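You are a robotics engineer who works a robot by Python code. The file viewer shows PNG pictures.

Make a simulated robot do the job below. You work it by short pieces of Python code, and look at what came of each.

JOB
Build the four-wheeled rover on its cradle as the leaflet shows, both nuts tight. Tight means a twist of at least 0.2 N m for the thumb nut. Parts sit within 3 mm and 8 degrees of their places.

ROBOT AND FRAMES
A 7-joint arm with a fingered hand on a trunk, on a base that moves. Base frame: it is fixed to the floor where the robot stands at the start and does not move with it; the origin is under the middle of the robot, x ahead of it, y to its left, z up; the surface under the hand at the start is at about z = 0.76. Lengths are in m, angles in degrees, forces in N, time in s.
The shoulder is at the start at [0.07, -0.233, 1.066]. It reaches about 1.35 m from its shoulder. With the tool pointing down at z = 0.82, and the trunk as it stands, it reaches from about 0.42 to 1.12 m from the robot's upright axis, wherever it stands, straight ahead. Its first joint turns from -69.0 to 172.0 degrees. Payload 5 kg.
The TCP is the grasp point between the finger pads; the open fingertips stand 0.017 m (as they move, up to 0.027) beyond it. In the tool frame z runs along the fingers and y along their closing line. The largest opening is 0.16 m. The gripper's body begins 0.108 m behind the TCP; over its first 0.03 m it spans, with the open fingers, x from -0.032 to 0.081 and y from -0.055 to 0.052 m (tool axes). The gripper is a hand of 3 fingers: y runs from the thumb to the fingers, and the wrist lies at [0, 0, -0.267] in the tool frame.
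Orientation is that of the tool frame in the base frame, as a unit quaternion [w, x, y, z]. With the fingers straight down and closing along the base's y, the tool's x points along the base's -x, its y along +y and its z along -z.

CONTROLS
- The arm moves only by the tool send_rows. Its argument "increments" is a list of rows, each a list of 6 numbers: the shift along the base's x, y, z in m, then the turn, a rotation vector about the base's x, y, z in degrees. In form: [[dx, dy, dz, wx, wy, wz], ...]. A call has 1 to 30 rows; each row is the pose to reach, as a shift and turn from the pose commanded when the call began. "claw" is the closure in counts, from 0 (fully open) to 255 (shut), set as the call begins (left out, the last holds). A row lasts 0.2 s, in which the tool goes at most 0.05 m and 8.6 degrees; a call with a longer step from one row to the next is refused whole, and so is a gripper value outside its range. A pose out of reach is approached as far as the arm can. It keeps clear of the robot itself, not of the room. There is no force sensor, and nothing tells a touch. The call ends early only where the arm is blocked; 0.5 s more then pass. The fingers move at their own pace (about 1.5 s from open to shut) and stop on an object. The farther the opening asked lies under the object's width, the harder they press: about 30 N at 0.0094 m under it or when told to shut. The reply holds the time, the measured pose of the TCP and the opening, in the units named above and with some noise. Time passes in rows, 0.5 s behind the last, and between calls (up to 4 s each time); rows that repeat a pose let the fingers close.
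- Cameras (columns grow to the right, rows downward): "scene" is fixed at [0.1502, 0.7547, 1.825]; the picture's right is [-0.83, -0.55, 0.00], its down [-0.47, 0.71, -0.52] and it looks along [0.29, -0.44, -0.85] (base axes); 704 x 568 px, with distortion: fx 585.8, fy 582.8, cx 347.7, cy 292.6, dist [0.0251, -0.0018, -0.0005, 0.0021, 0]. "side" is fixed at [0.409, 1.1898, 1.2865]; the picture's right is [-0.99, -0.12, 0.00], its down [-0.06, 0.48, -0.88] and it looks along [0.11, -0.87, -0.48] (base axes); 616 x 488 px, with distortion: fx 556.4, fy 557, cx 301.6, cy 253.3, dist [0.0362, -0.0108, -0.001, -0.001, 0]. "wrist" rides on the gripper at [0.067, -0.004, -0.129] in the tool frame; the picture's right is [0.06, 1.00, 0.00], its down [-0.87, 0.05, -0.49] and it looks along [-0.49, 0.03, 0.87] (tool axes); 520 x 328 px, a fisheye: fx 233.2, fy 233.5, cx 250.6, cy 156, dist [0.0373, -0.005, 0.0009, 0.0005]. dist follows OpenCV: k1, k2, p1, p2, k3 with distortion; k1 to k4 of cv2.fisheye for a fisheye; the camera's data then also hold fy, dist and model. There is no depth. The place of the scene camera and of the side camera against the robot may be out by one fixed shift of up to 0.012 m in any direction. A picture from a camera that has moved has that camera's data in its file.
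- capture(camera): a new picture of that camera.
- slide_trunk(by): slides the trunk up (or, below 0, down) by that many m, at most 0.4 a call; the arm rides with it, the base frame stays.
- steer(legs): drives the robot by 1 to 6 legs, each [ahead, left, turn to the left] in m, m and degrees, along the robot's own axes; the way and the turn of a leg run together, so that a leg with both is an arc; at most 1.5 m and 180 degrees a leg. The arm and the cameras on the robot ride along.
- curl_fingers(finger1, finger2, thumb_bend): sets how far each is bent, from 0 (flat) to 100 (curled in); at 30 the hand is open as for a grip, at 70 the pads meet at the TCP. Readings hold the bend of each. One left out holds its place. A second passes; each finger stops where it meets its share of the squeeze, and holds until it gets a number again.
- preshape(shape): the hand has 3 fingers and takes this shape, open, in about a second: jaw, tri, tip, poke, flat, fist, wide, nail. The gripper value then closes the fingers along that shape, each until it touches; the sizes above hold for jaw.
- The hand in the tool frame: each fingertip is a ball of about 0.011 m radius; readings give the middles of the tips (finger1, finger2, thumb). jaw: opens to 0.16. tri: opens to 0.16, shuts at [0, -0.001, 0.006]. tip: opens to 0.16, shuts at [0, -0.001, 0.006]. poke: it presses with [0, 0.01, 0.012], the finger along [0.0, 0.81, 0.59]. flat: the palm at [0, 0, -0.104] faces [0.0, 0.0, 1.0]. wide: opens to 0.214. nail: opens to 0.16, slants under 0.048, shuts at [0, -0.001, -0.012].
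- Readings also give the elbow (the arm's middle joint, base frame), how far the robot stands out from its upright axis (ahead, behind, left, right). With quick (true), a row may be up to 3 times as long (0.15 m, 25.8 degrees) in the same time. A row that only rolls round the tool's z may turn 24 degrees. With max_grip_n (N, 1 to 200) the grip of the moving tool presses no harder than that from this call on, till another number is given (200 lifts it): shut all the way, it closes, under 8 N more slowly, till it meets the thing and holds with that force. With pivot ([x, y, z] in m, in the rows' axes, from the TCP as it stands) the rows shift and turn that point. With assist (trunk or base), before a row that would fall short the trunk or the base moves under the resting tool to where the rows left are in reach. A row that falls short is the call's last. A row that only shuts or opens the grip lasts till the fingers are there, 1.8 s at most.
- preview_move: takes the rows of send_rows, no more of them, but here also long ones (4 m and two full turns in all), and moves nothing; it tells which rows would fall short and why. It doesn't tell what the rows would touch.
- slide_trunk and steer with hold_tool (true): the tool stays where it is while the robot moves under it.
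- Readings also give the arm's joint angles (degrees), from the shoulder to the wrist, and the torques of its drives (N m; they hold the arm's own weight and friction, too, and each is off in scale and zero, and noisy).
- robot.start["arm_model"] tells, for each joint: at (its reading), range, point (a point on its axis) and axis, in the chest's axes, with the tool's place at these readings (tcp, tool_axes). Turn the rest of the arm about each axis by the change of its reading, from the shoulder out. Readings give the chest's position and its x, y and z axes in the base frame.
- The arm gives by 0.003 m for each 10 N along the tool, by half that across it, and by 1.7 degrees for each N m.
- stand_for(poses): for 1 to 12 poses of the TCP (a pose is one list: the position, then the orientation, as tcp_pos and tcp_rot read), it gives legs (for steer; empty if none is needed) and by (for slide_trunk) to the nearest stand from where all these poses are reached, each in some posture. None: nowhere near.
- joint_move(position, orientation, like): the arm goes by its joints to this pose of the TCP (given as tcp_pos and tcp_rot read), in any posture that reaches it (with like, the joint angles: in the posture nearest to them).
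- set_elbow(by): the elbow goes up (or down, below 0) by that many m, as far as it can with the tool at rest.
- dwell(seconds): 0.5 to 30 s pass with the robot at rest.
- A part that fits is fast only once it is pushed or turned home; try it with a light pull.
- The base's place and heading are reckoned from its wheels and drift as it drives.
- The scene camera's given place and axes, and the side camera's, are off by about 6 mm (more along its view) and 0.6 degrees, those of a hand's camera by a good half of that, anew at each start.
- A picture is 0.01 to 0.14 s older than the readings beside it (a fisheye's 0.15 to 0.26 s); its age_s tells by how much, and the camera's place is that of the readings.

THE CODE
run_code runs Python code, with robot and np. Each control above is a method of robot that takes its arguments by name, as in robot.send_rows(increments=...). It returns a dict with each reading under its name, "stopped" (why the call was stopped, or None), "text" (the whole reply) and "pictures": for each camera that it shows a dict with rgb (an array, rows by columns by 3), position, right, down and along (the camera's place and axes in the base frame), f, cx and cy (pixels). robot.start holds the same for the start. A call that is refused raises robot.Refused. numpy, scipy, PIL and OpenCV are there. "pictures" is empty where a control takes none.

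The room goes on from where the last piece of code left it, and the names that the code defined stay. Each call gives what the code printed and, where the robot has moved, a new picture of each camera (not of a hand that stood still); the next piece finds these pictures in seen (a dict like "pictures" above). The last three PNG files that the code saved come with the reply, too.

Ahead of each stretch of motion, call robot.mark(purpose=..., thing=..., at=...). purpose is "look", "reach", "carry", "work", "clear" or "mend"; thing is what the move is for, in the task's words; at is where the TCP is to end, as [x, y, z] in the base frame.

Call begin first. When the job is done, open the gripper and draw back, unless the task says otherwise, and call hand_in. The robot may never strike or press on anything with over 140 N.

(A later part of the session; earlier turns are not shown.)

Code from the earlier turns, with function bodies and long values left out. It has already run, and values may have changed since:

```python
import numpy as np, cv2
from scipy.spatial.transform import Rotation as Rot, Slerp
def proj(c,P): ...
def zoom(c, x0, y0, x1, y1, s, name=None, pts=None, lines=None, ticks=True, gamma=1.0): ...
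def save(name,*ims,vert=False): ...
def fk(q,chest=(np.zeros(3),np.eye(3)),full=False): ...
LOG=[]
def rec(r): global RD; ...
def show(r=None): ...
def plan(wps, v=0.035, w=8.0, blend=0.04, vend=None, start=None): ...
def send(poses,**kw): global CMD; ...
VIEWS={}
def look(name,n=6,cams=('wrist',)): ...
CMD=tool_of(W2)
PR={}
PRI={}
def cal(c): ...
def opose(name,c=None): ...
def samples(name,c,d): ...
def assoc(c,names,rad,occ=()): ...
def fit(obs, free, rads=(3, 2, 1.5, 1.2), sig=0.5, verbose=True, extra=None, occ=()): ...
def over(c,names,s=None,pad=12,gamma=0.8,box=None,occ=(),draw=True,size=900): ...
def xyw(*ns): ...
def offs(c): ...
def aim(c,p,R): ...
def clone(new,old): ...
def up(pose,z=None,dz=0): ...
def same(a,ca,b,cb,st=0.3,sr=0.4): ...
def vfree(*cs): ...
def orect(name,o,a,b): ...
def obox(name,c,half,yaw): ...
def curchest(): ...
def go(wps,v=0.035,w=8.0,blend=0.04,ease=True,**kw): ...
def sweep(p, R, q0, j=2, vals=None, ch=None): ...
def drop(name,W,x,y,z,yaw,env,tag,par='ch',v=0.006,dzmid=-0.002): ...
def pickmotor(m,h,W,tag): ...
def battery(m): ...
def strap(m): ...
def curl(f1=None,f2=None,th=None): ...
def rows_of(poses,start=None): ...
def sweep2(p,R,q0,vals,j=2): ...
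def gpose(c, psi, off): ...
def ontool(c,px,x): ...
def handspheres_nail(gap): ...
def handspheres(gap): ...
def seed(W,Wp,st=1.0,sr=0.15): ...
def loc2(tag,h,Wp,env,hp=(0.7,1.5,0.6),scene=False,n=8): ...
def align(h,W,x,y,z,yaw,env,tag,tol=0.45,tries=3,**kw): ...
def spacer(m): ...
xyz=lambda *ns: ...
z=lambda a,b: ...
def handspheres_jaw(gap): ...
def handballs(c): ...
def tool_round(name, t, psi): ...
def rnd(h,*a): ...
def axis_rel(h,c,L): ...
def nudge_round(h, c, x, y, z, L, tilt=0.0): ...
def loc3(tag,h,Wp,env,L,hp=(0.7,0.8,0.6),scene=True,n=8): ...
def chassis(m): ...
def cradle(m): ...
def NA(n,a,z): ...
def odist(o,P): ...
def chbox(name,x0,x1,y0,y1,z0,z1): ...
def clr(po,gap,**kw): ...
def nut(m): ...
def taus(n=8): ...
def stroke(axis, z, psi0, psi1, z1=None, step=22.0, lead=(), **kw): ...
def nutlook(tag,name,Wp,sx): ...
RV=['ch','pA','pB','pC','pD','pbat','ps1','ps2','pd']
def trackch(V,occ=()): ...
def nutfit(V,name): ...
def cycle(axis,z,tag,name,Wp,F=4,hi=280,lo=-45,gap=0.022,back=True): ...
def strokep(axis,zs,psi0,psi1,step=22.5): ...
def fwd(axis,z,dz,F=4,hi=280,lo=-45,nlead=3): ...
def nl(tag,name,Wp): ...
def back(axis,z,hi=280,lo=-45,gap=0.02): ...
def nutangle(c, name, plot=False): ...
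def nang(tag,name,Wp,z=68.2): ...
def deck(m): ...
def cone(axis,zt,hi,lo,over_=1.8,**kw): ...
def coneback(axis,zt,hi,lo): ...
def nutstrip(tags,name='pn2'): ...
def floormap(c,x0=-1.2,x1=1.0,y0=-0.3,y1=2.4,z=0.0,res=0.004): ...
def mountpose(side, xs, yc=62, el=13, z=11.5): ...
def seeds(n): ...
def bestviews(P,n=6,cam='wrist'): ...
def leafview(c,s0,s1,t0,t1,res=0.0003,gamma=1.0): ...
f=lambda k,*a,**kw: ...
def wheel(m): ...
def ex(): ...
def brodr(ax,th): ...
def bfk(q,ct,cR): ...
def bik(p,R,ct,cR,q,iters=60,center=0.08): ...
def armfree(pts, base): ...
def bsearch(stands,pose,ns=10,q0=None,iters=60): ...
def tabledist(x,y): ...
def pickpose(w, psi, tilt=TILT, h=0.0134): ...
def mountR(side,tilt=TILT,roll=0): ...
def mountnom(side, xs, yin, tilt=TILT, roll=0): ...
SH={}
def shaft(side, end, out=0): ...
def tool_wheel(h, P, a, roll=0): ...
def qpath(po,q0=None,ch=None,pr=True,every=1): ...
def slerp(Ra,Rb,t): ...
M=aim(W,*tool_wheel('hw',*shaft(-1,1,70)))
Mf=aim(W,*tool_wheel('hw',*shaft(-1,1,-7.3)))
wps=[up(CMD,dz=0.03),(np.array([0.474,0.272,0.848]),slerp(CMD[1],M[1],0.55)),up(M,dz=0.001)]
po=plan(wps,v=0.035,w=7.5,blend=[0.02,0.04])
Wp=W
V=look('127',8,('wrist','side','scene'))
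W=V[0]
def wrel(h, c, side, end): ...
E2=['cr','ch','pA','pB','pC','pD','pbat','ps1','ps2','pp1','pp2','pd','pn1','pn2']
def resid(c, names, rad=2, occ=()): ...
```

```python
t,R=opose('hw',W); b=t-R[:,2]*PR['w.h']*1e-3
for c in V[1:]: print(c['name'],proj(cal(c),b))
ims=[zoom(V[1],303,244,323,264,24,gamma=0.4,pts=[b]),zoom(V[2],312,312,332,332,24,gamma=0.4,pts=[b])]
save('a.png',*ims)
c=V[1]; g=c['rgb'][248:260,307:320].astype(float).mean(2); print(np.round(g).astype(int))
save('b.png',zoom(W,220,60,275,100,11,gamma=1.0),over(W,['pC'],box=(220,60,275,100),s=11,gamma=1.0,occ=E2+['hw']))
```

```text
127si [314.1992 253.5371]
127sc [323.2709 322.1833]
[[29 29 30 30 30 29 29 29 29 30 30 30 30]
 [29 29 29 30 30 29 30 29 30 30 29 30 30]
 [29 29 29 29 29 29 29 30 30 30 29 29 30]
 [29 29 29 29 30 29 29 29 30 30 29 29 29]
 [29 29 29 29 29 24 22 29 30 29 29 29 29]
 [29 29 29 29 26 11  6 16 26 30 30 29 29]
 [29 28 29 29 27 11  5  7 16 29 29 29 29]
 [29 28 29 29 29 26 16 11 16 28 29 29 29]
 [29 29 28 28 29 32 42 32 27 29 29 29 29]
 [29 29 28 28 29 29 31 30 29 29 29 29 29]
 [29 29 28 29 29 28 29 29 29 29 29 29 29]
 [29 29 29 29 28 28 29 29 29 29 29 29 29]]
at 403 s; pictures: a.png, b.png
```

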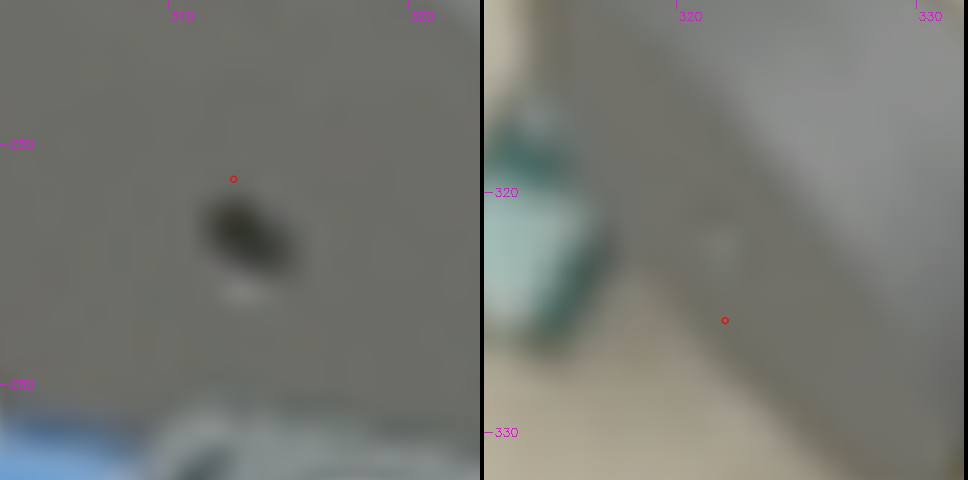

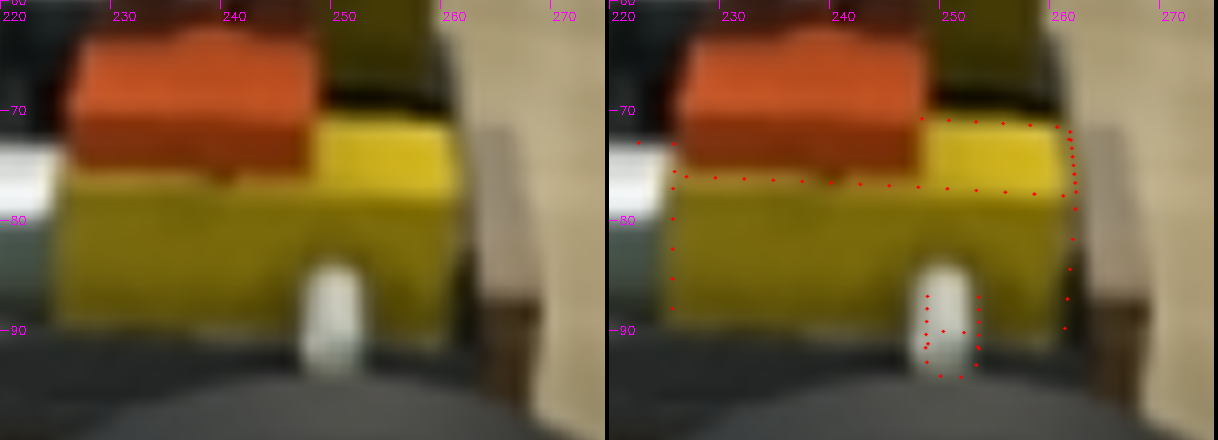

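```python
MO=['pA','pB','pC','pD']
for k in xyw(*MO): PRI[k]=(PR[k],0.6 if k[-1]!='w' else 0.4)
for k in xyw('ch','pd'): PRI[k]=(PR[k],0.6 if k[-1]!='w' else 0.4)
Ws=[VIEWS[k] for k in('124wr','125wr','126wr','127wr')]
obs=[(VIEWS['124wr'],E2+['w1','w2','w3']),(VIEWS['125wr'],E2+['w2']),(VIEWS['126wr'],E2),(W,E2+['w1','hw']),(V[1],E2+['hw']),(V[2],E2+['hw']),(VIEWS['125si'],E2),(VIEWS['125sc'],E2)]
fit(obs,xyw('ch','pd',*MO)+vfree(*Ws)+rnd('hw',0.7,1.0),rads=(2,1.2,1.0),verbose=2)
for c in V: print(c['name'],resid(c,E2+['w1','w3','hw']))
print(wrel('hw',W,-1,1),np.round(offs(W)[0]*1e3,2))
t,R=opose('ch')
for k in SH: print(k,np.round(R.T@(shaft(*k)[0]-t)*1e3,2),np.round(R.T@shaft(*k)[1],3))
```

```text
124wr n893 med0.27 | 125wr n473 med0.30 | 126wr n171 med0.29 | 127wr n1664 med0.30 | 127si n1327 med0.22 | 127sc n1309 med0.24 | 125si n1264 med0.21 | 125sc n1236 med0.22
ch.x 462.42(0.05), ch.y 472.69(0.06), ch.yaw -15.30(0.05), pd.x 0.21(0.07), pd.y 0.19(0.07), pd.yaw 0.28(0.07), pA.x 47.73(0.12), pA.y 35.96(0.15), pA.yaw 0.05(0.29), pB.x -46.93(0.16), pB.y -35.94(0.21), pB.yaw -180.42(0.32), pC.x 47.47(0.11), pC.y -36.11(0.18), pC.yaw -0.44(0.29), pD.x -47.26(0.13), pD.y 35.78(0.18), pD.yaw -180.81(0.31), v124wr.x 0.49(0.08), v124wr.y 2.06(0.07), v124wr.z 0.45(0.14), v124wr.rx -0.28(0.04), v124wr.ry 0.04(0.05), v124wr.rz -0.08(0.02), v125wr.x 2.06(0.11), v125wr.y 1.91(0.05), v125wr.z -0.23(0.15), v125wr.rx -0.27(0.06), v125wr.ry -0.09(0.08), v125wr.rz 0.10(0.05), v126wr.x 1.01(0.36), v126wr.y 0.93(0.34), v126wr.z 0.61(0.35), v126wr.rx -0.02(0.11), v126wr.ry -0.02(0.10), v126wr.rz 0.00(0.11), v127wr.x 0.19(0.18), v127wr.y 0.74(0.18), v127wr.z 2.43(0.18), v127wr.rx -0.09(0.07), v127wr.ry -0.12(0.03), v127wr.rz 0.42(0.06), hw.x 0.15(0.10), hw.y 1.53(0.05), hw.z -0.61(0.19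), hw.rx -0.76(0.29), hw.ry 8.89(0.23)
127wr {'cr': ([-0.21, -0.24], 82), 'ch': ([-0.06, -0.27], 156), 'pA': ([0.04, -0.22], 34), 'pB': ([0.1, -0.17], 83), 'pC': ([-0.19, -0.15], 79), 'pD': ([0.14, -0.07], 29), 'pbat': ([-0.02, -0.21], 67), 'ps1': ([0.08, 0.07], 99), 'ps2': ([0.3, -0.05], 93), 'pp1': ([0.36, 0.78], 29), 'pp2': ([-0.11, -0.11], 29), 'pd': ([0.01, 0.14], 452), 'pn1': ([0.16, -0.09], 89), 'pn2': ([-0.04, -0.04], 88), 'w1': ([0.07, 0.05], 208), 'hw': ([-0.01, 0.01], 194)}
127si {'cr': ([0.04, -0.09], 138), 'ch': ([0.21, -0.19], 177), 'pA': ([0.1, -0.1], 100), 'pB': ([0.02, -0.63], 9), 'pD': ([0.03, -0.01], 90), 'pbat': ([-0.06, 0.18], 48), 'ps1': ([-0.09, -0.27], 63), 'ps2': ([0.24, 0.02], 62), 'pp1': ([-0.46, 0.32], 21), 'pp2': ([0.04, 0.26], 19), 'pd': ([0.08, -0.03], 459), 'pn1': ([0.16, -0.05], 80), 'pn2': ([0.02, 0.16], 79), 'w1': ([-0.04, 0.09], 220), 'w3': ([0.0, 0.14], 220), 'hw': ([-1.07, 0.94], 84)}
127sc {'cr': ([0.07, -0.04], 119), 'ch': ([0.34, -0.28], 164), 'pA': ([-0.07, -0.16], 120), 'pB': ([0.13, -0.05], 43), 'pC': ([0.61, -0.12], 46), 'pD': ([-0.08, -0.04], 110), 'ps1': ([-0.26, -0.03], 49), 'ps2': ([-0.18, 0.01], 48), 'pd': ([-0.08, 0.11], 490), 'pn1': ([0.08, -0.04], 76), 'pn2': ([-0.01, 0.1], 76), 'w1': ([0.06, 0.02], 209), 'w3': ([0.1, -0.25], 219), 'hw': ([-1.09, -0.32], 93)}
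(array([ -0.35, -70.79,   2.24]), array([-1.86,  0.56])) [-0.72 -0.32  2.13]
(1, 1) [68.18 59.04 11.31] [-0.001  1.    -0.002]
(-1, -1) [-67.57 -58.82  11.64] [-0.007 -1.     0.001]
(-1, 1) [ 67.76 -59.3   11.61] [-0.008 -1.     0.001]
(1, -1) [-67.42  59.12  11.58] [ 0.014  1.    -0.001]
at 403 s; pictures: none, as the robot has not moved
```

```python
for k in('126wr','127wr'):
    c=VIEWS[k]; clone('tmp','hw'); 
    for e in ('x','y','z','rx','ry'): PRI['tmp.'+e]=(PR['tmp.'+e],3)
    fit([(c,['tmp'])],rnd('tmp'),rads=(2,1.2,1.0),verbose=True)
save('a.png',zoom(VIEWS['126wr'],195,85,305,190,5.4,gamma=0.45),zoom(VIEWS['127wr'],195,85,305,190,5.4,gamma=0.6))
save('b.png',over(VIEWS['126wr'],['hw'],box=(195,85,305,190),s=5.4,gamma=0.45),over(VIEWS['127wr'],['hw'],box=(195,85,305,190),s=5.4,gamma=0.6))
```

```text
126wr n176 med0.27
tmp.x 0.60(0.13), tmp.y 1.44(0.05), tmp.z -0.28(0.25), tmp.rx -0.73(0.33), tmp.ry 10.53(0.26)
127wr n188 med0.23
tmp.x 0.10(0.11), tmp.y 1.53(0.05), tmp.z -0.48(0.23), tmp.rx -0.83(0.30), tmp.ry 8.96(0.25)
at 403 s; pictures: a.png, b.png
```

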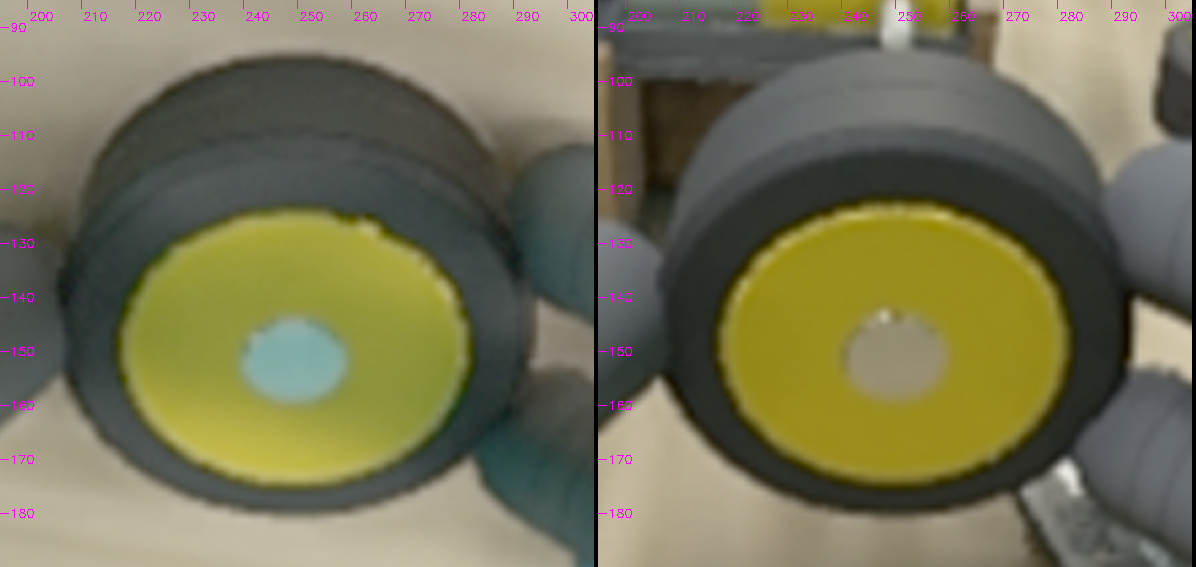

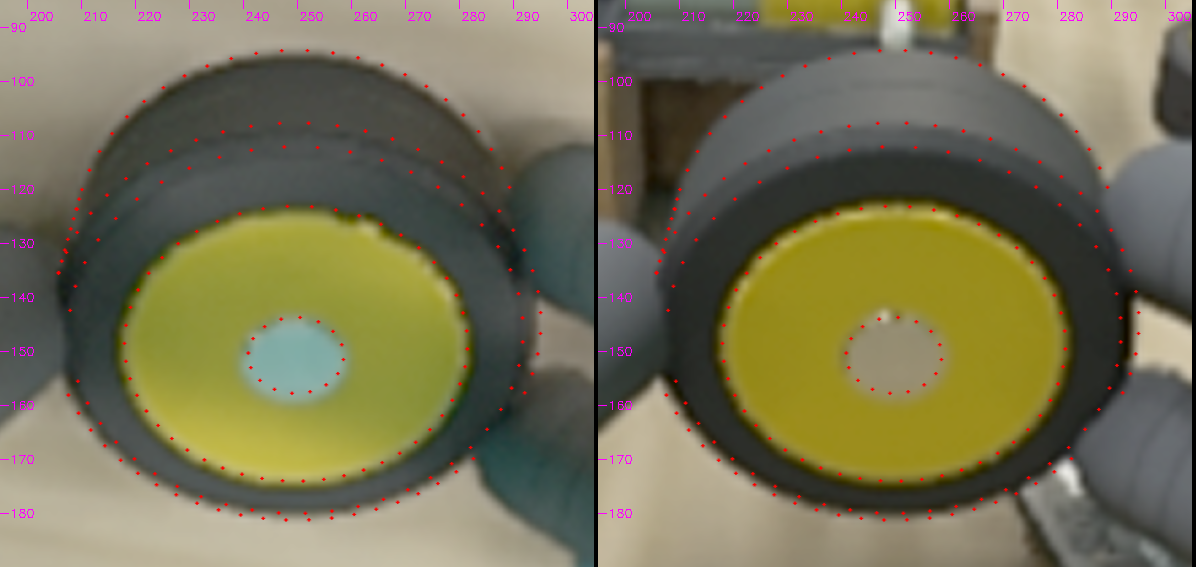

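```python
def wheelcmd(h,c,side,end,out,dx=0,dz=0):
    P,a=shaft(side,end,out); Q=opose('ch')[1]; a=Q[:,1]*side*0.5+a*0.5; a/=np.linalg.norm(a)
    return aim(c,*tool_wheel(h,P+Q@np.array([dx,0,dz])*1e-3,a))
M=wheelcmd('hw',W,-1,1,8,dx=-0.4,dz=0.3); print(np.round((M[0]-CMD[0])*1e3,2),np.round(np.degrees(Rot.from_matrix(M[1]@CMD[1].T).as_rotvec()),2))
po=plan([M],v=0.02); clr(po,0.05,lim=0.03); send(po+[M]); show()
def wloc(tag,Wp,side,end,extra=(),n=8,hp=(0.5,0.8),ch=False):
    V=look(tag,n,('wrist','side','scene')); W=V[0]; seed(W,Wp); env=E2+list(extra)
    fit([(W,env)],vfree(W),rads=(3,2,1.2),verbose=False,occ=['hw'])
    fr=vfree(W)+rnd('hw',*hp)
    if ch:
        for k in xyw('ch'): PRI[k]=(PR[k],0.7 if k[-1]!='w' else 0.6)
        fr+=xyw('ch')
    fit([(W,env+['hw'])]+[(c,['hw']+(E2 if ch else [])) for c in V[1:]],fr,rads=(2,1.2,1.0),verbose=2,occ=E2)
    print('wheel-shaft',wrel('hw',W,side,end),'offs',np.round(offs(W)[0]*1e3,2),np.round(np.degrees(Rot.from_matrix(offs(W)[1]).as_rotvec()),2))
    for c in V[1:]: print(c['name'],resid(c,['hw'],occ=E2))
    return V
V=wloc('128',W,-1,1,['w1']); W=V[0]
print(resid(W,E2+['w1','hw']))
save('a.png',over(W,['hw']+E2,box=(50,0,350,190),s=4))
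save('b.png',over(V[1],['hw'],pad=10,size=400,gamma=0.6,occ=E2),over(V[2],['hw'],pad=14,size=400,gamma=0.6,draw=False),over(V[2],['hw','pC'],box=None,pad=6,size=400,gamma=0.6,occ=E2))
```

```text
[16.34 60.61 -2.65] [ 1.76 -0.69 -0.34]
{'board': (10.7, 6, 48), 'chassis': (22.5, 6, 24), 'cradY': (21.0, 6, 24), 'shF': (29.7, 6, 0), 'mcu': (14.9, 1, 12)} rows 7 ik err 0.0000 margin (32.9, 0, array([  43.,   67., -111.,  111.,   27.,   24.,  134.])) q end [ 34.  64. -97. 110.  22.  22. 132.]
t 404.7 stop None p [0.5005 0.3693 0.8144] psi -106.61 z [ 0.2824  0.9479 -0.1475] gap 0.0483 q [45.0, 62.8, -113.0, 111.4, 29.9, 20.2, 134.1] 
  tau [22.84, 22.8, 8.46, 10.8, 2.42, 1.18, -0.3] tips [[0.0148, 0.0351, 0.0067], [-0.0155, 0.0346, 0.006], [0.0004, -0.0361, 0.0055]] base [-0.0282, 0.4374, 7.7] chest [-0.0231, 0.4278, 1.4173]
128 tool [0.4997 0.371  0.8127] psi -106.71 z [ 0.2838  0.9471 -0.1496] meas-cmd mm [-3.26  1.2  -0.93] deg [-0.15  0.15 -0.03] gap 0.0483
128wr n1451 med0.30 | 128si n36 med0.60 | 128sc n97 med0.39
v128wr.x 2.56(0.13), v128wr.y 0.10(0.13), v128wr.z 2.21(0.11), v128wr.rx -0.25(0.06), v128wr.ry 0.09(0.03), v128wr.rz 0.09(0.06), hw.x 0.23(0.09), hw.y 1.22(0.05), hw.z -0.67(0.18), hw.rx -0.55(0.30), hw.ry 9.01(0.22)
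wheel-shaft (array([-0.98, -6.39, -0.58]), array([ 0.18, -0.34])) offs [-0.7   1.3   1.28] [-0.39  0.25  0.06]
128si {'hw': ([-0.09, 0.71], 38)}
128sc {'hw': ([-0.2, -0.15], 97)}
{'cr': ([-0.4, -0.29], 45), 'ch': ([-0.15, -0.15], 131), 'pA': ([-0.28, -0.24], 36), 'pB': ([-0.29, 0.01], 92), 'pC': ([-0.02, -0.53], 34), 'pD': ([0.0, -0.08], 27), 'pbat': ([-0.09, -0.33], 70), 'ps1': ([0.31, 0.01], 79), 'ps2': ([0.27, -0.11], 99), 'pp1': ([-0.18, -0.85], 29), 'pp2': ([-0.38, 0.51], 27), 'pd': ([0.02, 0.23], 440), 'pn1': ([0.17, -0.14], 88), 'pn2': ([0.06, -0.16], 89), 'w1': ([0.17, 0.05], 90), 'hw': ([-0.01, 0.0], 192)}
at 405 s; pictures: scene, wrist, side, a.png, b.png
```

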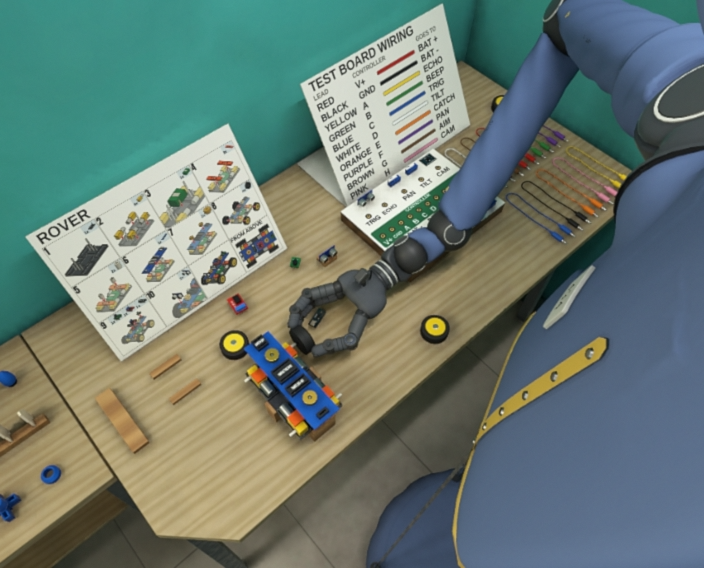

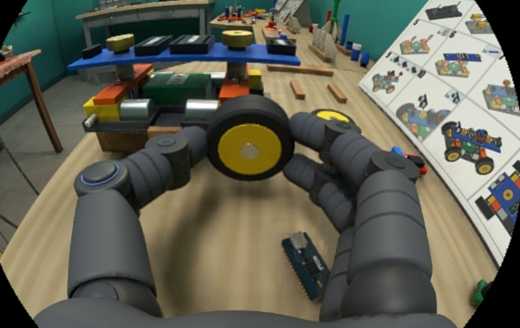

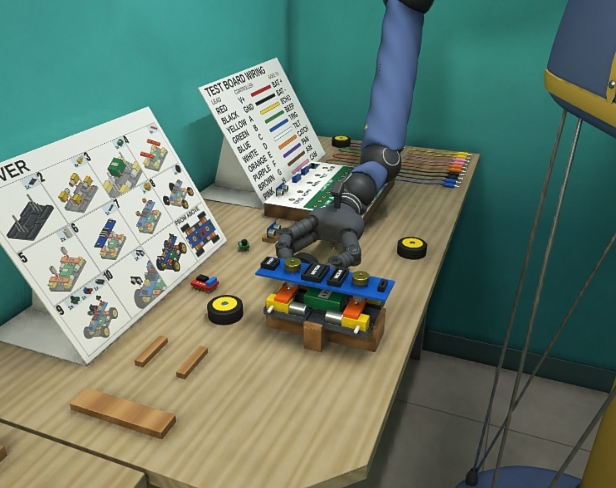

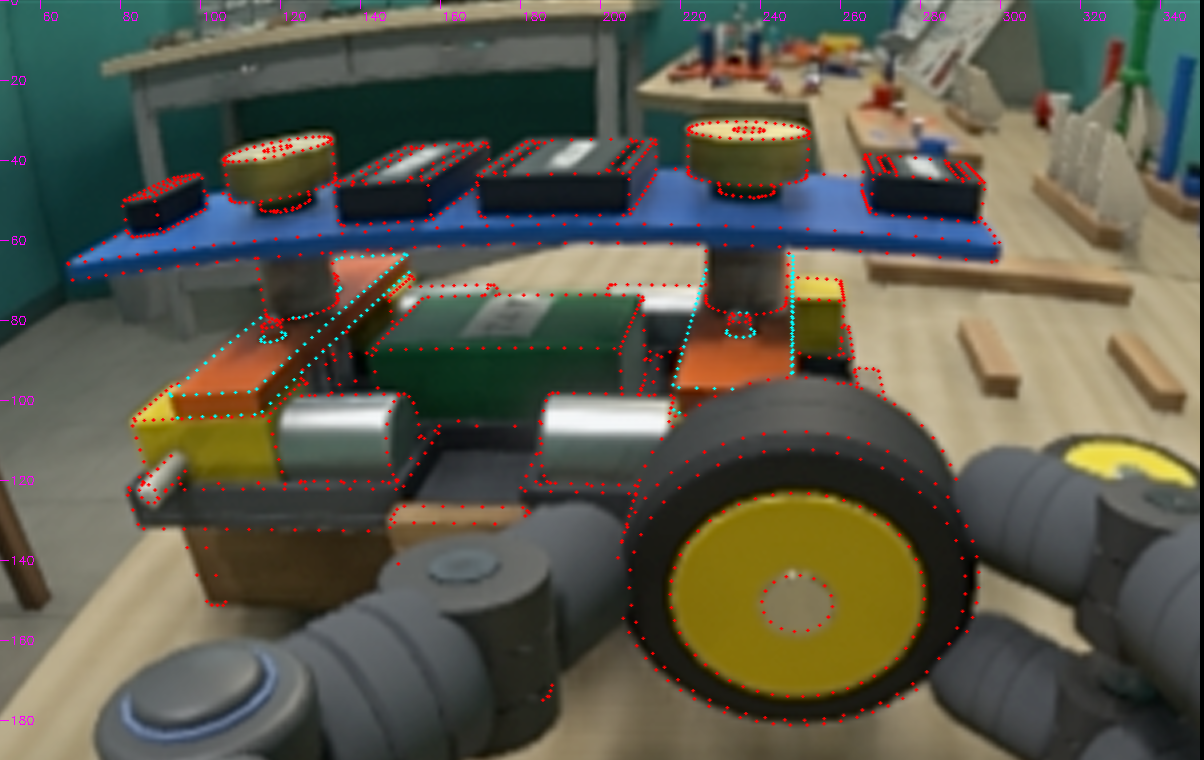

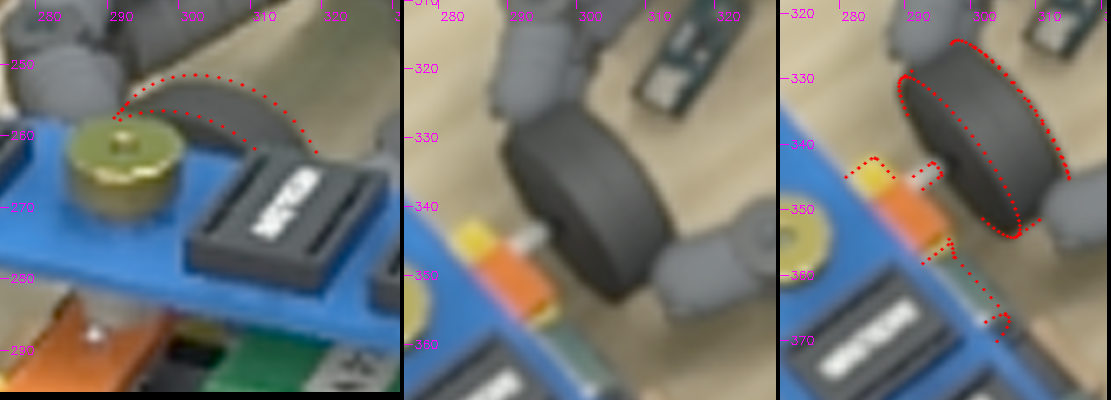

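```python
M=wheelcmd('hw',W,-1,1,1.8,dz=-0.1); print(np.round((M[0]-CMD[0])*1e3,2),np.round(np.degrees(Rot.from_matrix(M[1]@CMD[1].T).as_rotvec()),2))
po=plan([M],v=0.004); send(po+[M]); show()
V=wloc('129',W,-1,1,['w1']); W=V[0]
save('b.png',over(V[2],['hw'],pad=14,size=500,gamma=0.6,draw=False),over(V[2],['hw','pC'],box=None,pad=6,size=500,gamma=0.6,occ=E2))
```

```text
[2.35 4.11 0.54] [-0.22 -0.19  0.56]
t 405.6 stop None p [0.5034 0.3726 0.8165] psi -106.25 z [ 0.2768  0.9487 -0.1529] gap 0.0483 q [45.5, 62.7, -112.8, 111.4, 29.0, 20.1, 134.1] 
  tau [23.98, 23.01, 8.37, 11.27, 2.32, 1.07, -0.29] tips [[0.0148, 0.0351, 0.0067], [-0.0155, 0.0346, 0.006], [0.0004, -0.0361, 0.0055]] base [-0.0282, 0.4374, 7.7] chest [-0.0231, 0.4278, 1.4173]
129 tool [0.504  0.3721 0.8143] psi -106.15 z [ 0.2748  0.949  -0.1546] meas-cmd mm [-1.31 -1.86  0.16] deg [-0.27  0.2  -0.02] gap 0.0483
129wr n1425 med0.30 | 129si n36 med0.46 | 129sc n95 med0.37
v129wr.x 1.04(0.12), v129wr.y 1.66(0.14), v129wr.z 1.62(0.10), v129wr.rx -0.10(0.06), v129wr.ry 0.29(0.03), v129wr.rz 0.10(0.07), hw.x 0.28(0.09), hw.y 1.22(0.05), hw.z -0.76(0.18), hw.rx -0.47(0.30), hw.ry 8.98(0.22)
wheel-shaft (array([ 0.83, -3.05,  0.3 ]), array([-0.05,  0.15])) offs [-0.26 -0.19  1.77] [-0.37  0.49  0.07]
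129si {'hw': ([-0.32, 0.47], 37)}
129sc {'hw': ([-0.34, -0.24], 96)}
at 406 s; pictures: scene, wrist, side, b.png
```

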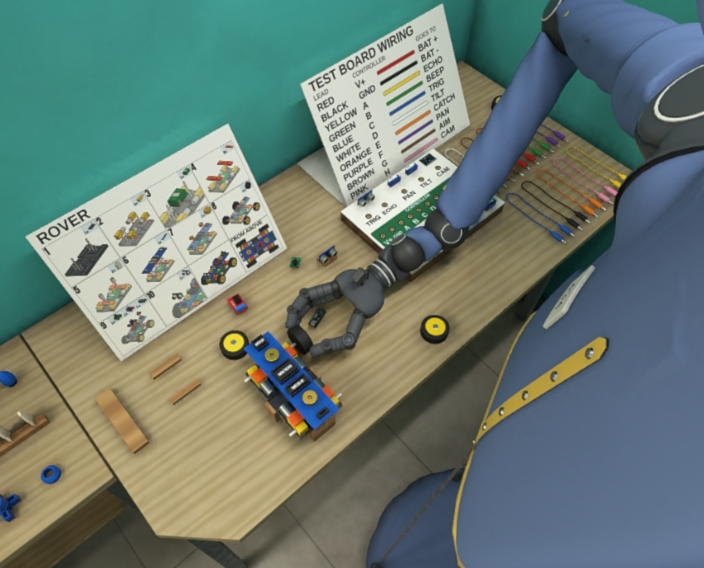

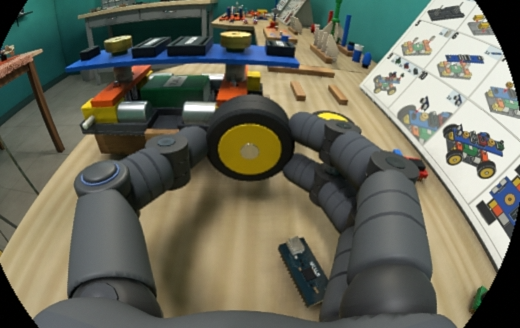

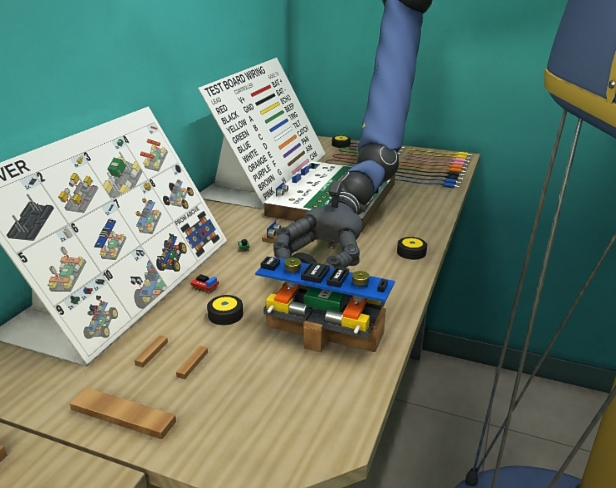

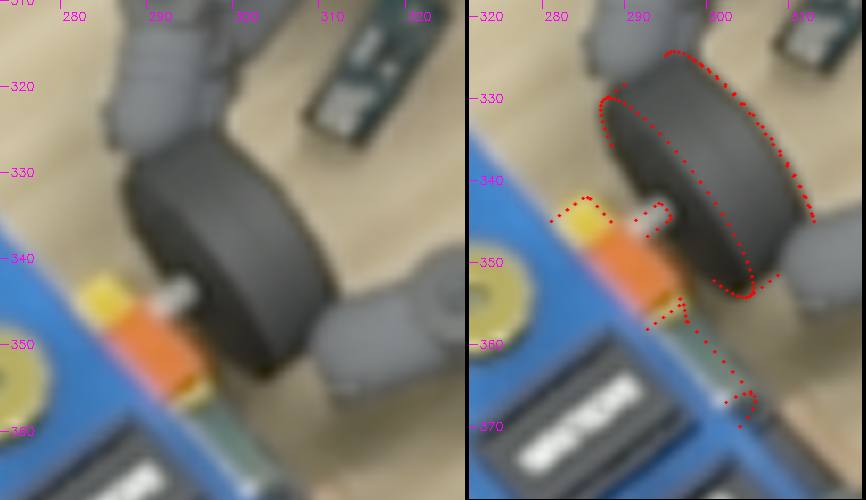

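```python
Qc=opose('ch')[1]
def chmove(dx,dy,dz,base=None):
    b=base or CMD; return (b[0]+Qc@np.array([dx,dy,dz],float)*1e-3,b[1])
a1=chmove(-0.7,1.8,-0.3); a2=chmove(-0.7,3.3,-0.3); a3=chmove(-0.7,4.5,-0.3); a4=chmove(-0.7,5.6,-0.3)
send([a1,a2,a3,a4,a4]); show()
V=wloc('130',W,-1,1,['w1'],ch=True); W=V[0]
save('b.png',over(V[2],['hw'],pad=14,size=500,gamma=0.6,draw=False),over(V[2],['hw','pC'],box=None,pad=6,size=500,gamma=0.6,occ=E2))
```

```text
t 406.7 stop None p [0.5044 0.3796 0.8157] psi -106.01 z [ 0.2728  0.9502 -0.1508] gap 0.0483 q [45.4, 62.2, -112.6, 111.4, 28.9, 19.6, 134.0] 
  tau [23.66, 23.03, 9.35, 10.22, 2.3, 1.16, -0.19] tips [[0.0148, 0.0351, 0.0067], [-0.0155, 0.0346, 0.006], [0.0004, -0.0361, 0.0055]] base [-0.0282, 0.4374, 7.7] chest [-0.023, 0.4279, 1.4173]
130 tool [0.505  0.3772 0.816 ] psi -106.22 z [ 0.2762  0.9492 -0.151 ] meas-cmd mm [-1.15 -2.29  2.09] deg [-0.07  0.12 -0.09] gap 0.0483
130wr n1385 med0.31 | 130si n1291 med0.21 | 130sc n1303 med0.24
v130wr.x 0.36(0.14), v130wr.y 1.45(0.15), v130wr.z -0.30(0.10), v130wr.rx -0.31(0.06), v130wr.ry 0.20(0.03), v130wr.rz 0.11(0.07), hw.x 0.32(0.10), hw.y 1.22(0.05), hw.z -0.79(0.19), hw.rx -0.39(0.30), hw.ry 8.97(0.23), ch.x 462.41(0.06), ch.y 472.66(0.07), ch.yaw -15.31(0.05)
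wheel-shaft (array([-0.13,  1.85, -0.02]), array([-0.04,  0.03])) offs [-0.79 -0.85  1.79] [-0.38  0.33  0.01]
130si {'hw': ([-0.47, 0.57], 26)}
130sc {'hw': ([-0.78, -0.05], 95)}
at 407 s; pictures: scene, wrist, side, b.png
```

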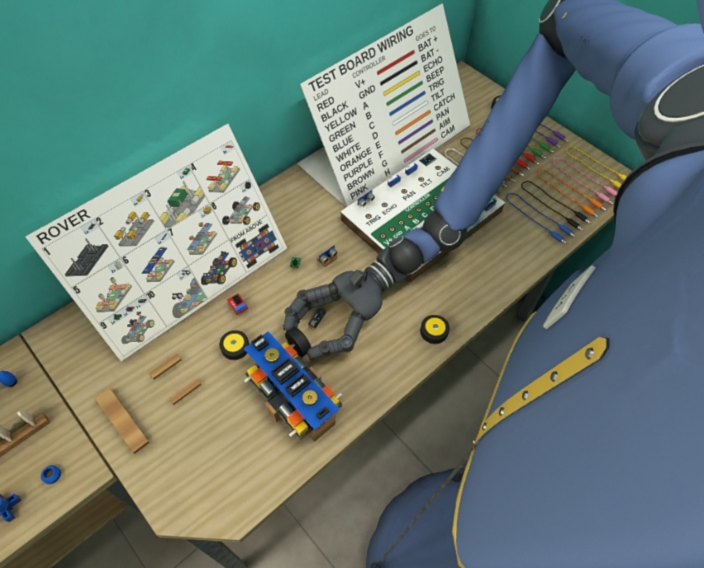

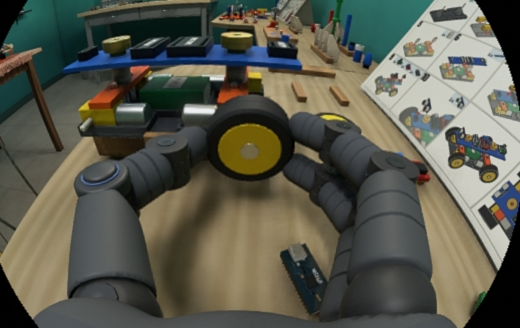

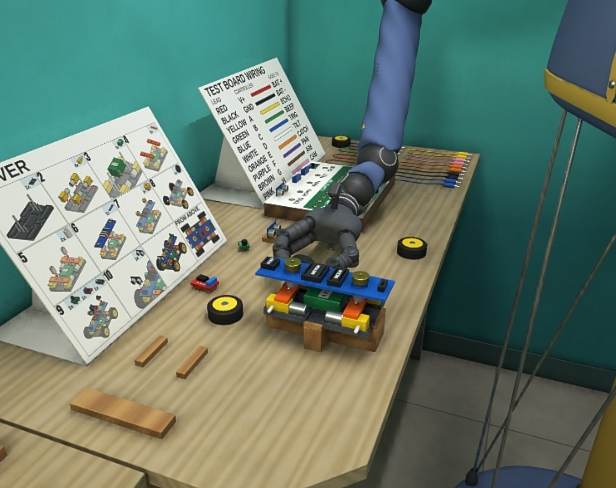

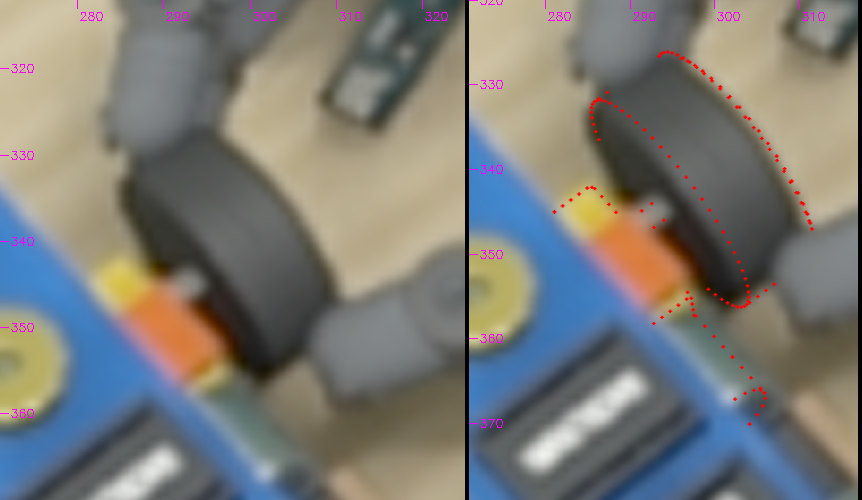

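```python
def force(tau0,tau1,q=None):
    q=np.array(RD['joint angles'] if q is None else q); pp,RR,pts,axs=fk(q,curchest(),True); J=np.cross(axs,pp-pts)
    w=1/np.array([0.5,0.4,0.4,0.35,0.1,0.08,0.05]); return np.round(Qc.T@np.linalg.lstsq(J*w[:,None],(np.array(tau1)-np.array(tau0))*w,rcond=None)[0],1)
T0=np.mean([LOG[-1]['joint torques'],LOG[-2]['joint torques']],0); print(T0)
robot.mark(purpose='work',thing='first wheel',at=[float(x) for x in chmove(0,5.5,0)[0]])
send([chmove(0.1,d,0) for d in(1.4,2.8,4.2,5.5,5.5)]); show(); print('force by the tool',force(T0,RD['joint torques']))
V=wloc('131',W,-1,1,['w1'],ch=True); W=V[0]
save('b.png',over(V[2],['hw'],pad=14,size=500,gamma=0.6,draw=False),over(V[2],['hw','pC'],box=None,pad=6,size=500,gamma=0.6,occ=E2))
```

```text
[23.82  23.02   8.86  10.745  2.31   1.115 -0.24 ]
t 407.8 stop None p [0.5046 0.3824 0.8162] psi -106.01 z [ 0.2728  0.9502 -0.1508] gap 0.0486 q [45.4, 61.8, -112.4, 111.3, 28.8, 19.3, 134.0] 
  tau [24.39, 20.77, 8.97, 10.42, 1.95, 0.97, -0.25] tips [[0.0148, 0.0351, 0.0067], [-0.0155, 0.0346, 0.006], [0.0004, -0.0361, 0.0055]] base [-0.0282, 0.4374, 7.7] chest [-0.0232, 0.4277, 1.4173]
force by the tool [-0.1  3.5 -1.8]
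131 tool [0.5061 0.3825 0.8149] psi -106.20 z [ 0.2758  0.949  -0.1526] meas-cmd mm [-1.6  -2.29  1.  ] deg [-0.16  0.17 -0.08] gap 0.0486
131wr n1372 med0.30 | 131si n1283 med0.23 | 131sc n1314 med0.24
v131wr.x 0.77(0.14), v131wr.y 1.08(0.15), v131wr.z 0.56(0.10), v131wr.rx -0.30(0.06), v131wr.ry 0.14(0.03), v131wr.rz 0.05(0.07), hw.x 0.22(0.09), hw.y 1.20(0.04), hw.z -0.65(0.18), hw.rx -0.36(0.29), hw.ry 9.00(0.22), ch.x 462.37(0.06), ch.y 473.01(0.07), ch.yaw -15.17(0.05)
wheel-shaft (array([ 0.02,  6.38, -0.14]), array([-0.08, -0.18])) offs [-0.83 -1.2   1.56] [-0.46  0.31 -0.02]
131si {'hw': ([-0.35, 0.6], 20)}
131sc {'hw': ([-0.57, -0.31], 94)}
at 408 s; pictures: scene, wrist, side, b.png
```

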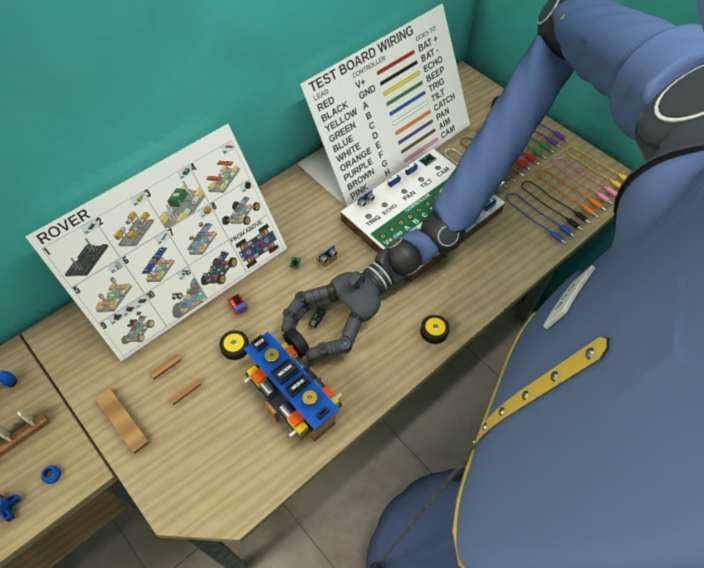

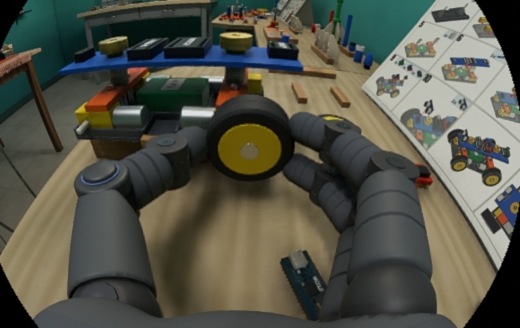

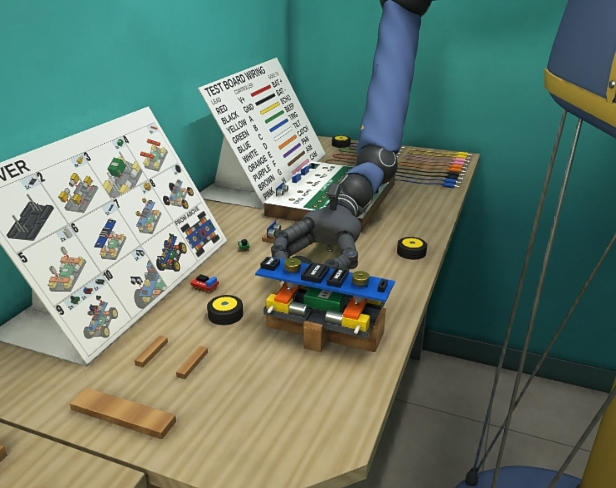

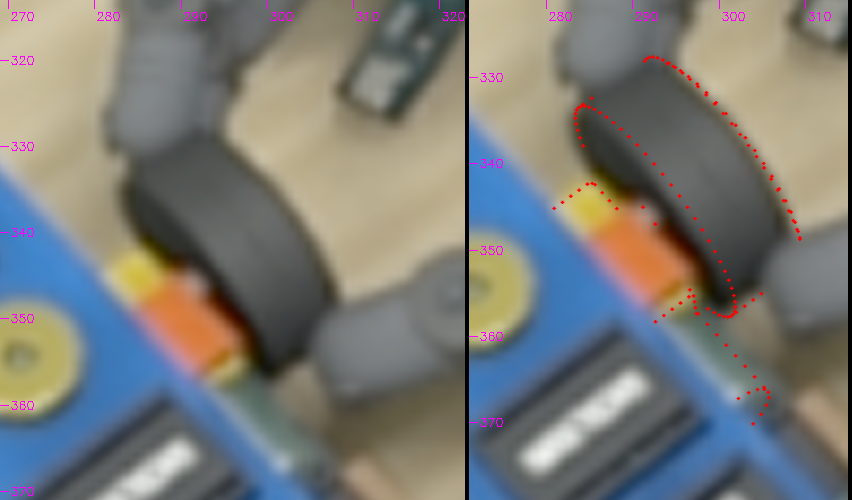

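```python
send([chmove(0,d,0) for d in(1,2,3,3)]); show(); print('force by the tool',force(T0,RD['joint torques']))
V=wloc('132',W,-1,1,['w1'],ch=True); W=V[0]
print(resid(V[1],E2)); print(resid(V[2],E2))
```

```text
t 408.7 stop None p [0.5064 0.384  0.8157] psi -106.07 z [ 0.274   0.9497 -0.1517] gap 0.0486 q [45.4, 61.7, -112.2, 111.3, 28.6, 19.1, 134.0] 
  tau [24.41, 18.75, 9.49, 11.75, 1.69, 1.01, -0.27] tips [[0.0148, 0.0351, 0.0067], [-0.0155, 0.0346, 0.006], [0.0004, -0.0361, 0.0055]] base [-0.0282, 0.4374, 7.7] chest [-0.0233, 0.4273, 1.4173]
force by the tool [-0.7  6.7 -2.5]
132 tool [0.5073 0.3842 0.8145] psi -106.11 z [ 0.2745  0.9494 -0.1526] meas-cmd mm [-1.17 -3.45  0.6 ] deg [-0.18  0.11  0.01] gap 0.0486
132wr n1357 med0.30 | 132si n1289 med0.22 | 132sc n1312 med0.24
v132wr.x 0.64(0.13), v132wr.y 1.53(0.16), v132wr.z 1.33(0.10), v132wr.rx -0.33(0.07), v132wr.ry 0.17(0.03), v132wr.rz 0.05(0.07), hw.x 0.12(0.09), hw.y 1.29(0.05), hw.z -0.26(0.18), hw.rx -0.65(0.30), hw.ry 8.51(0.22), ch.x 462.37(0.06), ch.y 473.36(0.07), ch.yaw -14.79(0.05)
wheel-shaft (array([0.2 , 7.61, 0.19]), array([-0.6 , -0.19])) offs [-0.53 -1.93  1.93] [-0.51  0.28  0.06]
132si {'hw': ([-0.24, 0.59], 19)}
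132sc {'hw': ([-0.39, -0.2], 91)}
{'cr': ([0.03, -0.17], 138), 'ch': ([0.24, -0.13], 178), 'pA': ([0.04, -0.08], 99), 'pB': ([0.03, -0.46], 10), 'pD': ([0.02, 0.07], 93), 'pbat': ([0.01, 0.24], 48), 'ps1': ([-0.12, -0.11], 63), 'ps2': ([0.24, 0.03], 62), 'pp1': ([-0.46, 0.3], 21), 'pp2': ([0.37, 0.45], 19), 'pd': ([0.06, -0.0], 462), 'pn1': ([0.08, -0.09], 80), 'pn2': ([0.06, 0.06], 79)}
{'cr': ([0.0, -0.1], 121), 'ch': ([0.41, -0.32], 163), 'pA': ([-0.09, -0.08], 121), 'pB': ([0.08, -0.06], 42), 'pC': ([0.34, -0.23], 44), 'pD': ([-0.06, -0.0], 111), 'ps1': ([-0.1, -0.29], 49), 'ps2': ([-0.28, 0.02], 48), 'pd': ([-0.11, 0.11], 490), 'pn1': ([0.04, -0.05], 76), 'pn2': ([-0.04, 0.15], 76)}
at 409 s; pictures: scene, wrist, side
```

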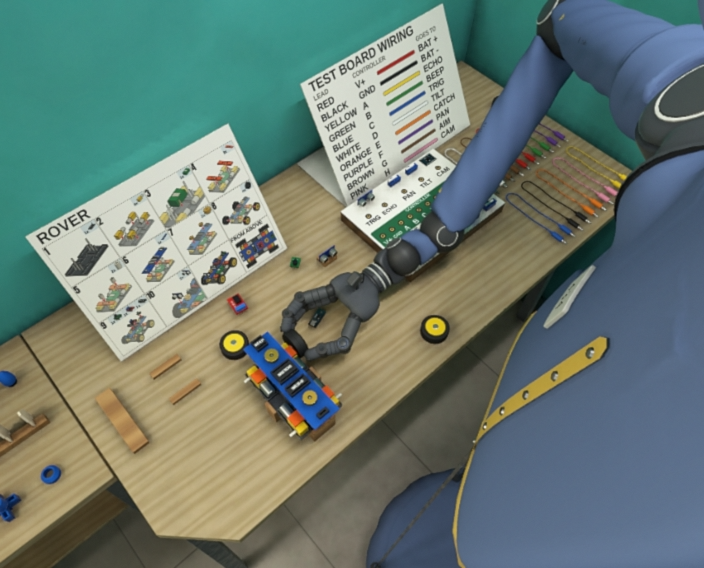

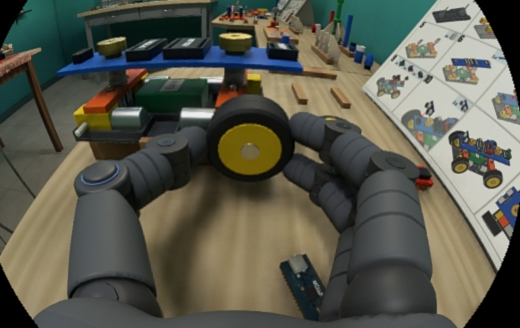

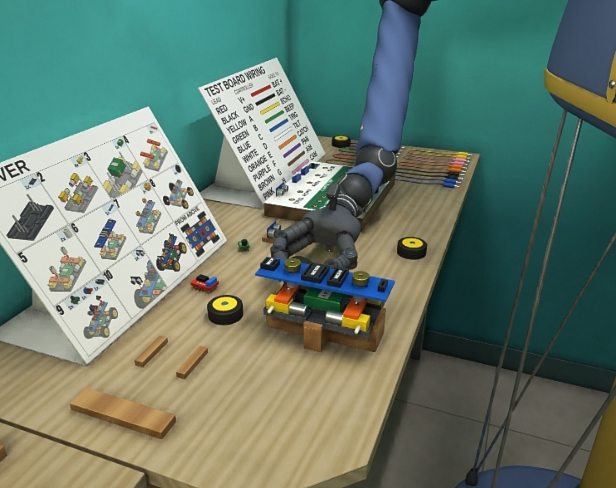

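```python
send([chmove(0,d,0) for d in(1,2,3,3)]); show(); print('force by the tool',force(T0,RD['joint torques']))
V=wloc('133',W,-1,1,['w1'],ch=True); W=V[0]
print(resid(V[1],E2)); print(resid(V[2],E2))
```

```text
t 409.8 stop None p [0.5063 0.3856 0.8165] psi -106.03 z [ 0.273   0.9498 -0.1529] gap 0.0487 q [45.4, 61.6, -112.1, 111.4, 28.5, 18.9, 133.9] 
  tau [24.77, 14.47, 9.79, 14.13, 1.6, 1.42, -0.23] tips [[0.0148, 0.0351, 0.0067], [-0.0155, 0.0346, 0.006], [0.0004, -0.0346, 0.0047]] base [-0.0282, 0.4374, 7.7] chest [-0.0242, 0.4262, 1.4176]
force by the tool [-2.1 12.3 -2.5]
133 tool [0.5078 0.3858 0.8132] psi -106.14 z [ 0.2749  0.949  -0.1545] meas-cmd mm [-1.5  -4.73 -0.72] deg [-0.29  0.09 -0.01] gap 0.0487
133wr n1338 med0.30 | 133si n1285 med0.21 | 133sc n1310 med0.24
v133wr.x 0.85(0.13), v133wr.y 1.02(0.16), v133wr.z 2.60(0.10), v133wr.rx -0.28(0.07), v133wr.ry 0.17(0.03), v133wr.rz 0.10(0.07), hw.x 0.21(0.09), hw.y 1.50(0.04), hw.z 0.14(0.18), hw.rx -0.98(0.29), hw.ry 8.54(0.22), ch.x 462.60(0.06), ch.y 473.25(0.07), ch.yaw -14.47(0.05)
wheel-shaft (array([0.09, 8.1 , 0.11]), array([-0.63, -0.16])) offs [-0.65 -3.71  1.88] [-0.57  0.27  0.09]
133si {'hw': ([-0.2, 0.5], 18)}
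133sc {'hw': ([-0.3, -0.26], 88)}
{'cr': ([0.03, -0.14], 138), 'ch': ([0.15, -0.15], 179), 'pA': ([0.0, -0.05], 99), 'pB': ([0.1, -0.58], 10), 'pD': ([-0.0, 0.06], 90), 'pbat': ([-0.03, 0.24], 49), 'ps1': ([-0.19, 0.02], 63), 'ps2': ([0.17, 0.07], 62), 'pp1': ([-0.31, 0.29], 21), 'pp2': ([0.09, 0.41], 19), 'pd': ([0.09, -0.01], 461), 'pn1': ([0.13, -0.09], 79), 'pn2': ([0.06, 0.06], 79)}
{'cr': ([0.0, -0.12], 119), 'ch': ([0.32, -0.27], 164), 'pA': ([-0.16, -0.13], 120), 'pB': ([0.17, -0.13], 43), 'pC': ([0.41, -0.02], 47), 'pD': ([-0.01, -0.02], 112), 'ps1': ([-0.14, -0.19], 47), 'ps2': ([-0.22, -0.08], 48), 'pd': ([-0.08, 0.11], 489), 'pn1': ([0.04, -0.03], 76), 'pn2': ([0.04, 0.13], 76)}
at 410 s; pictures: scene, wrist, side
```

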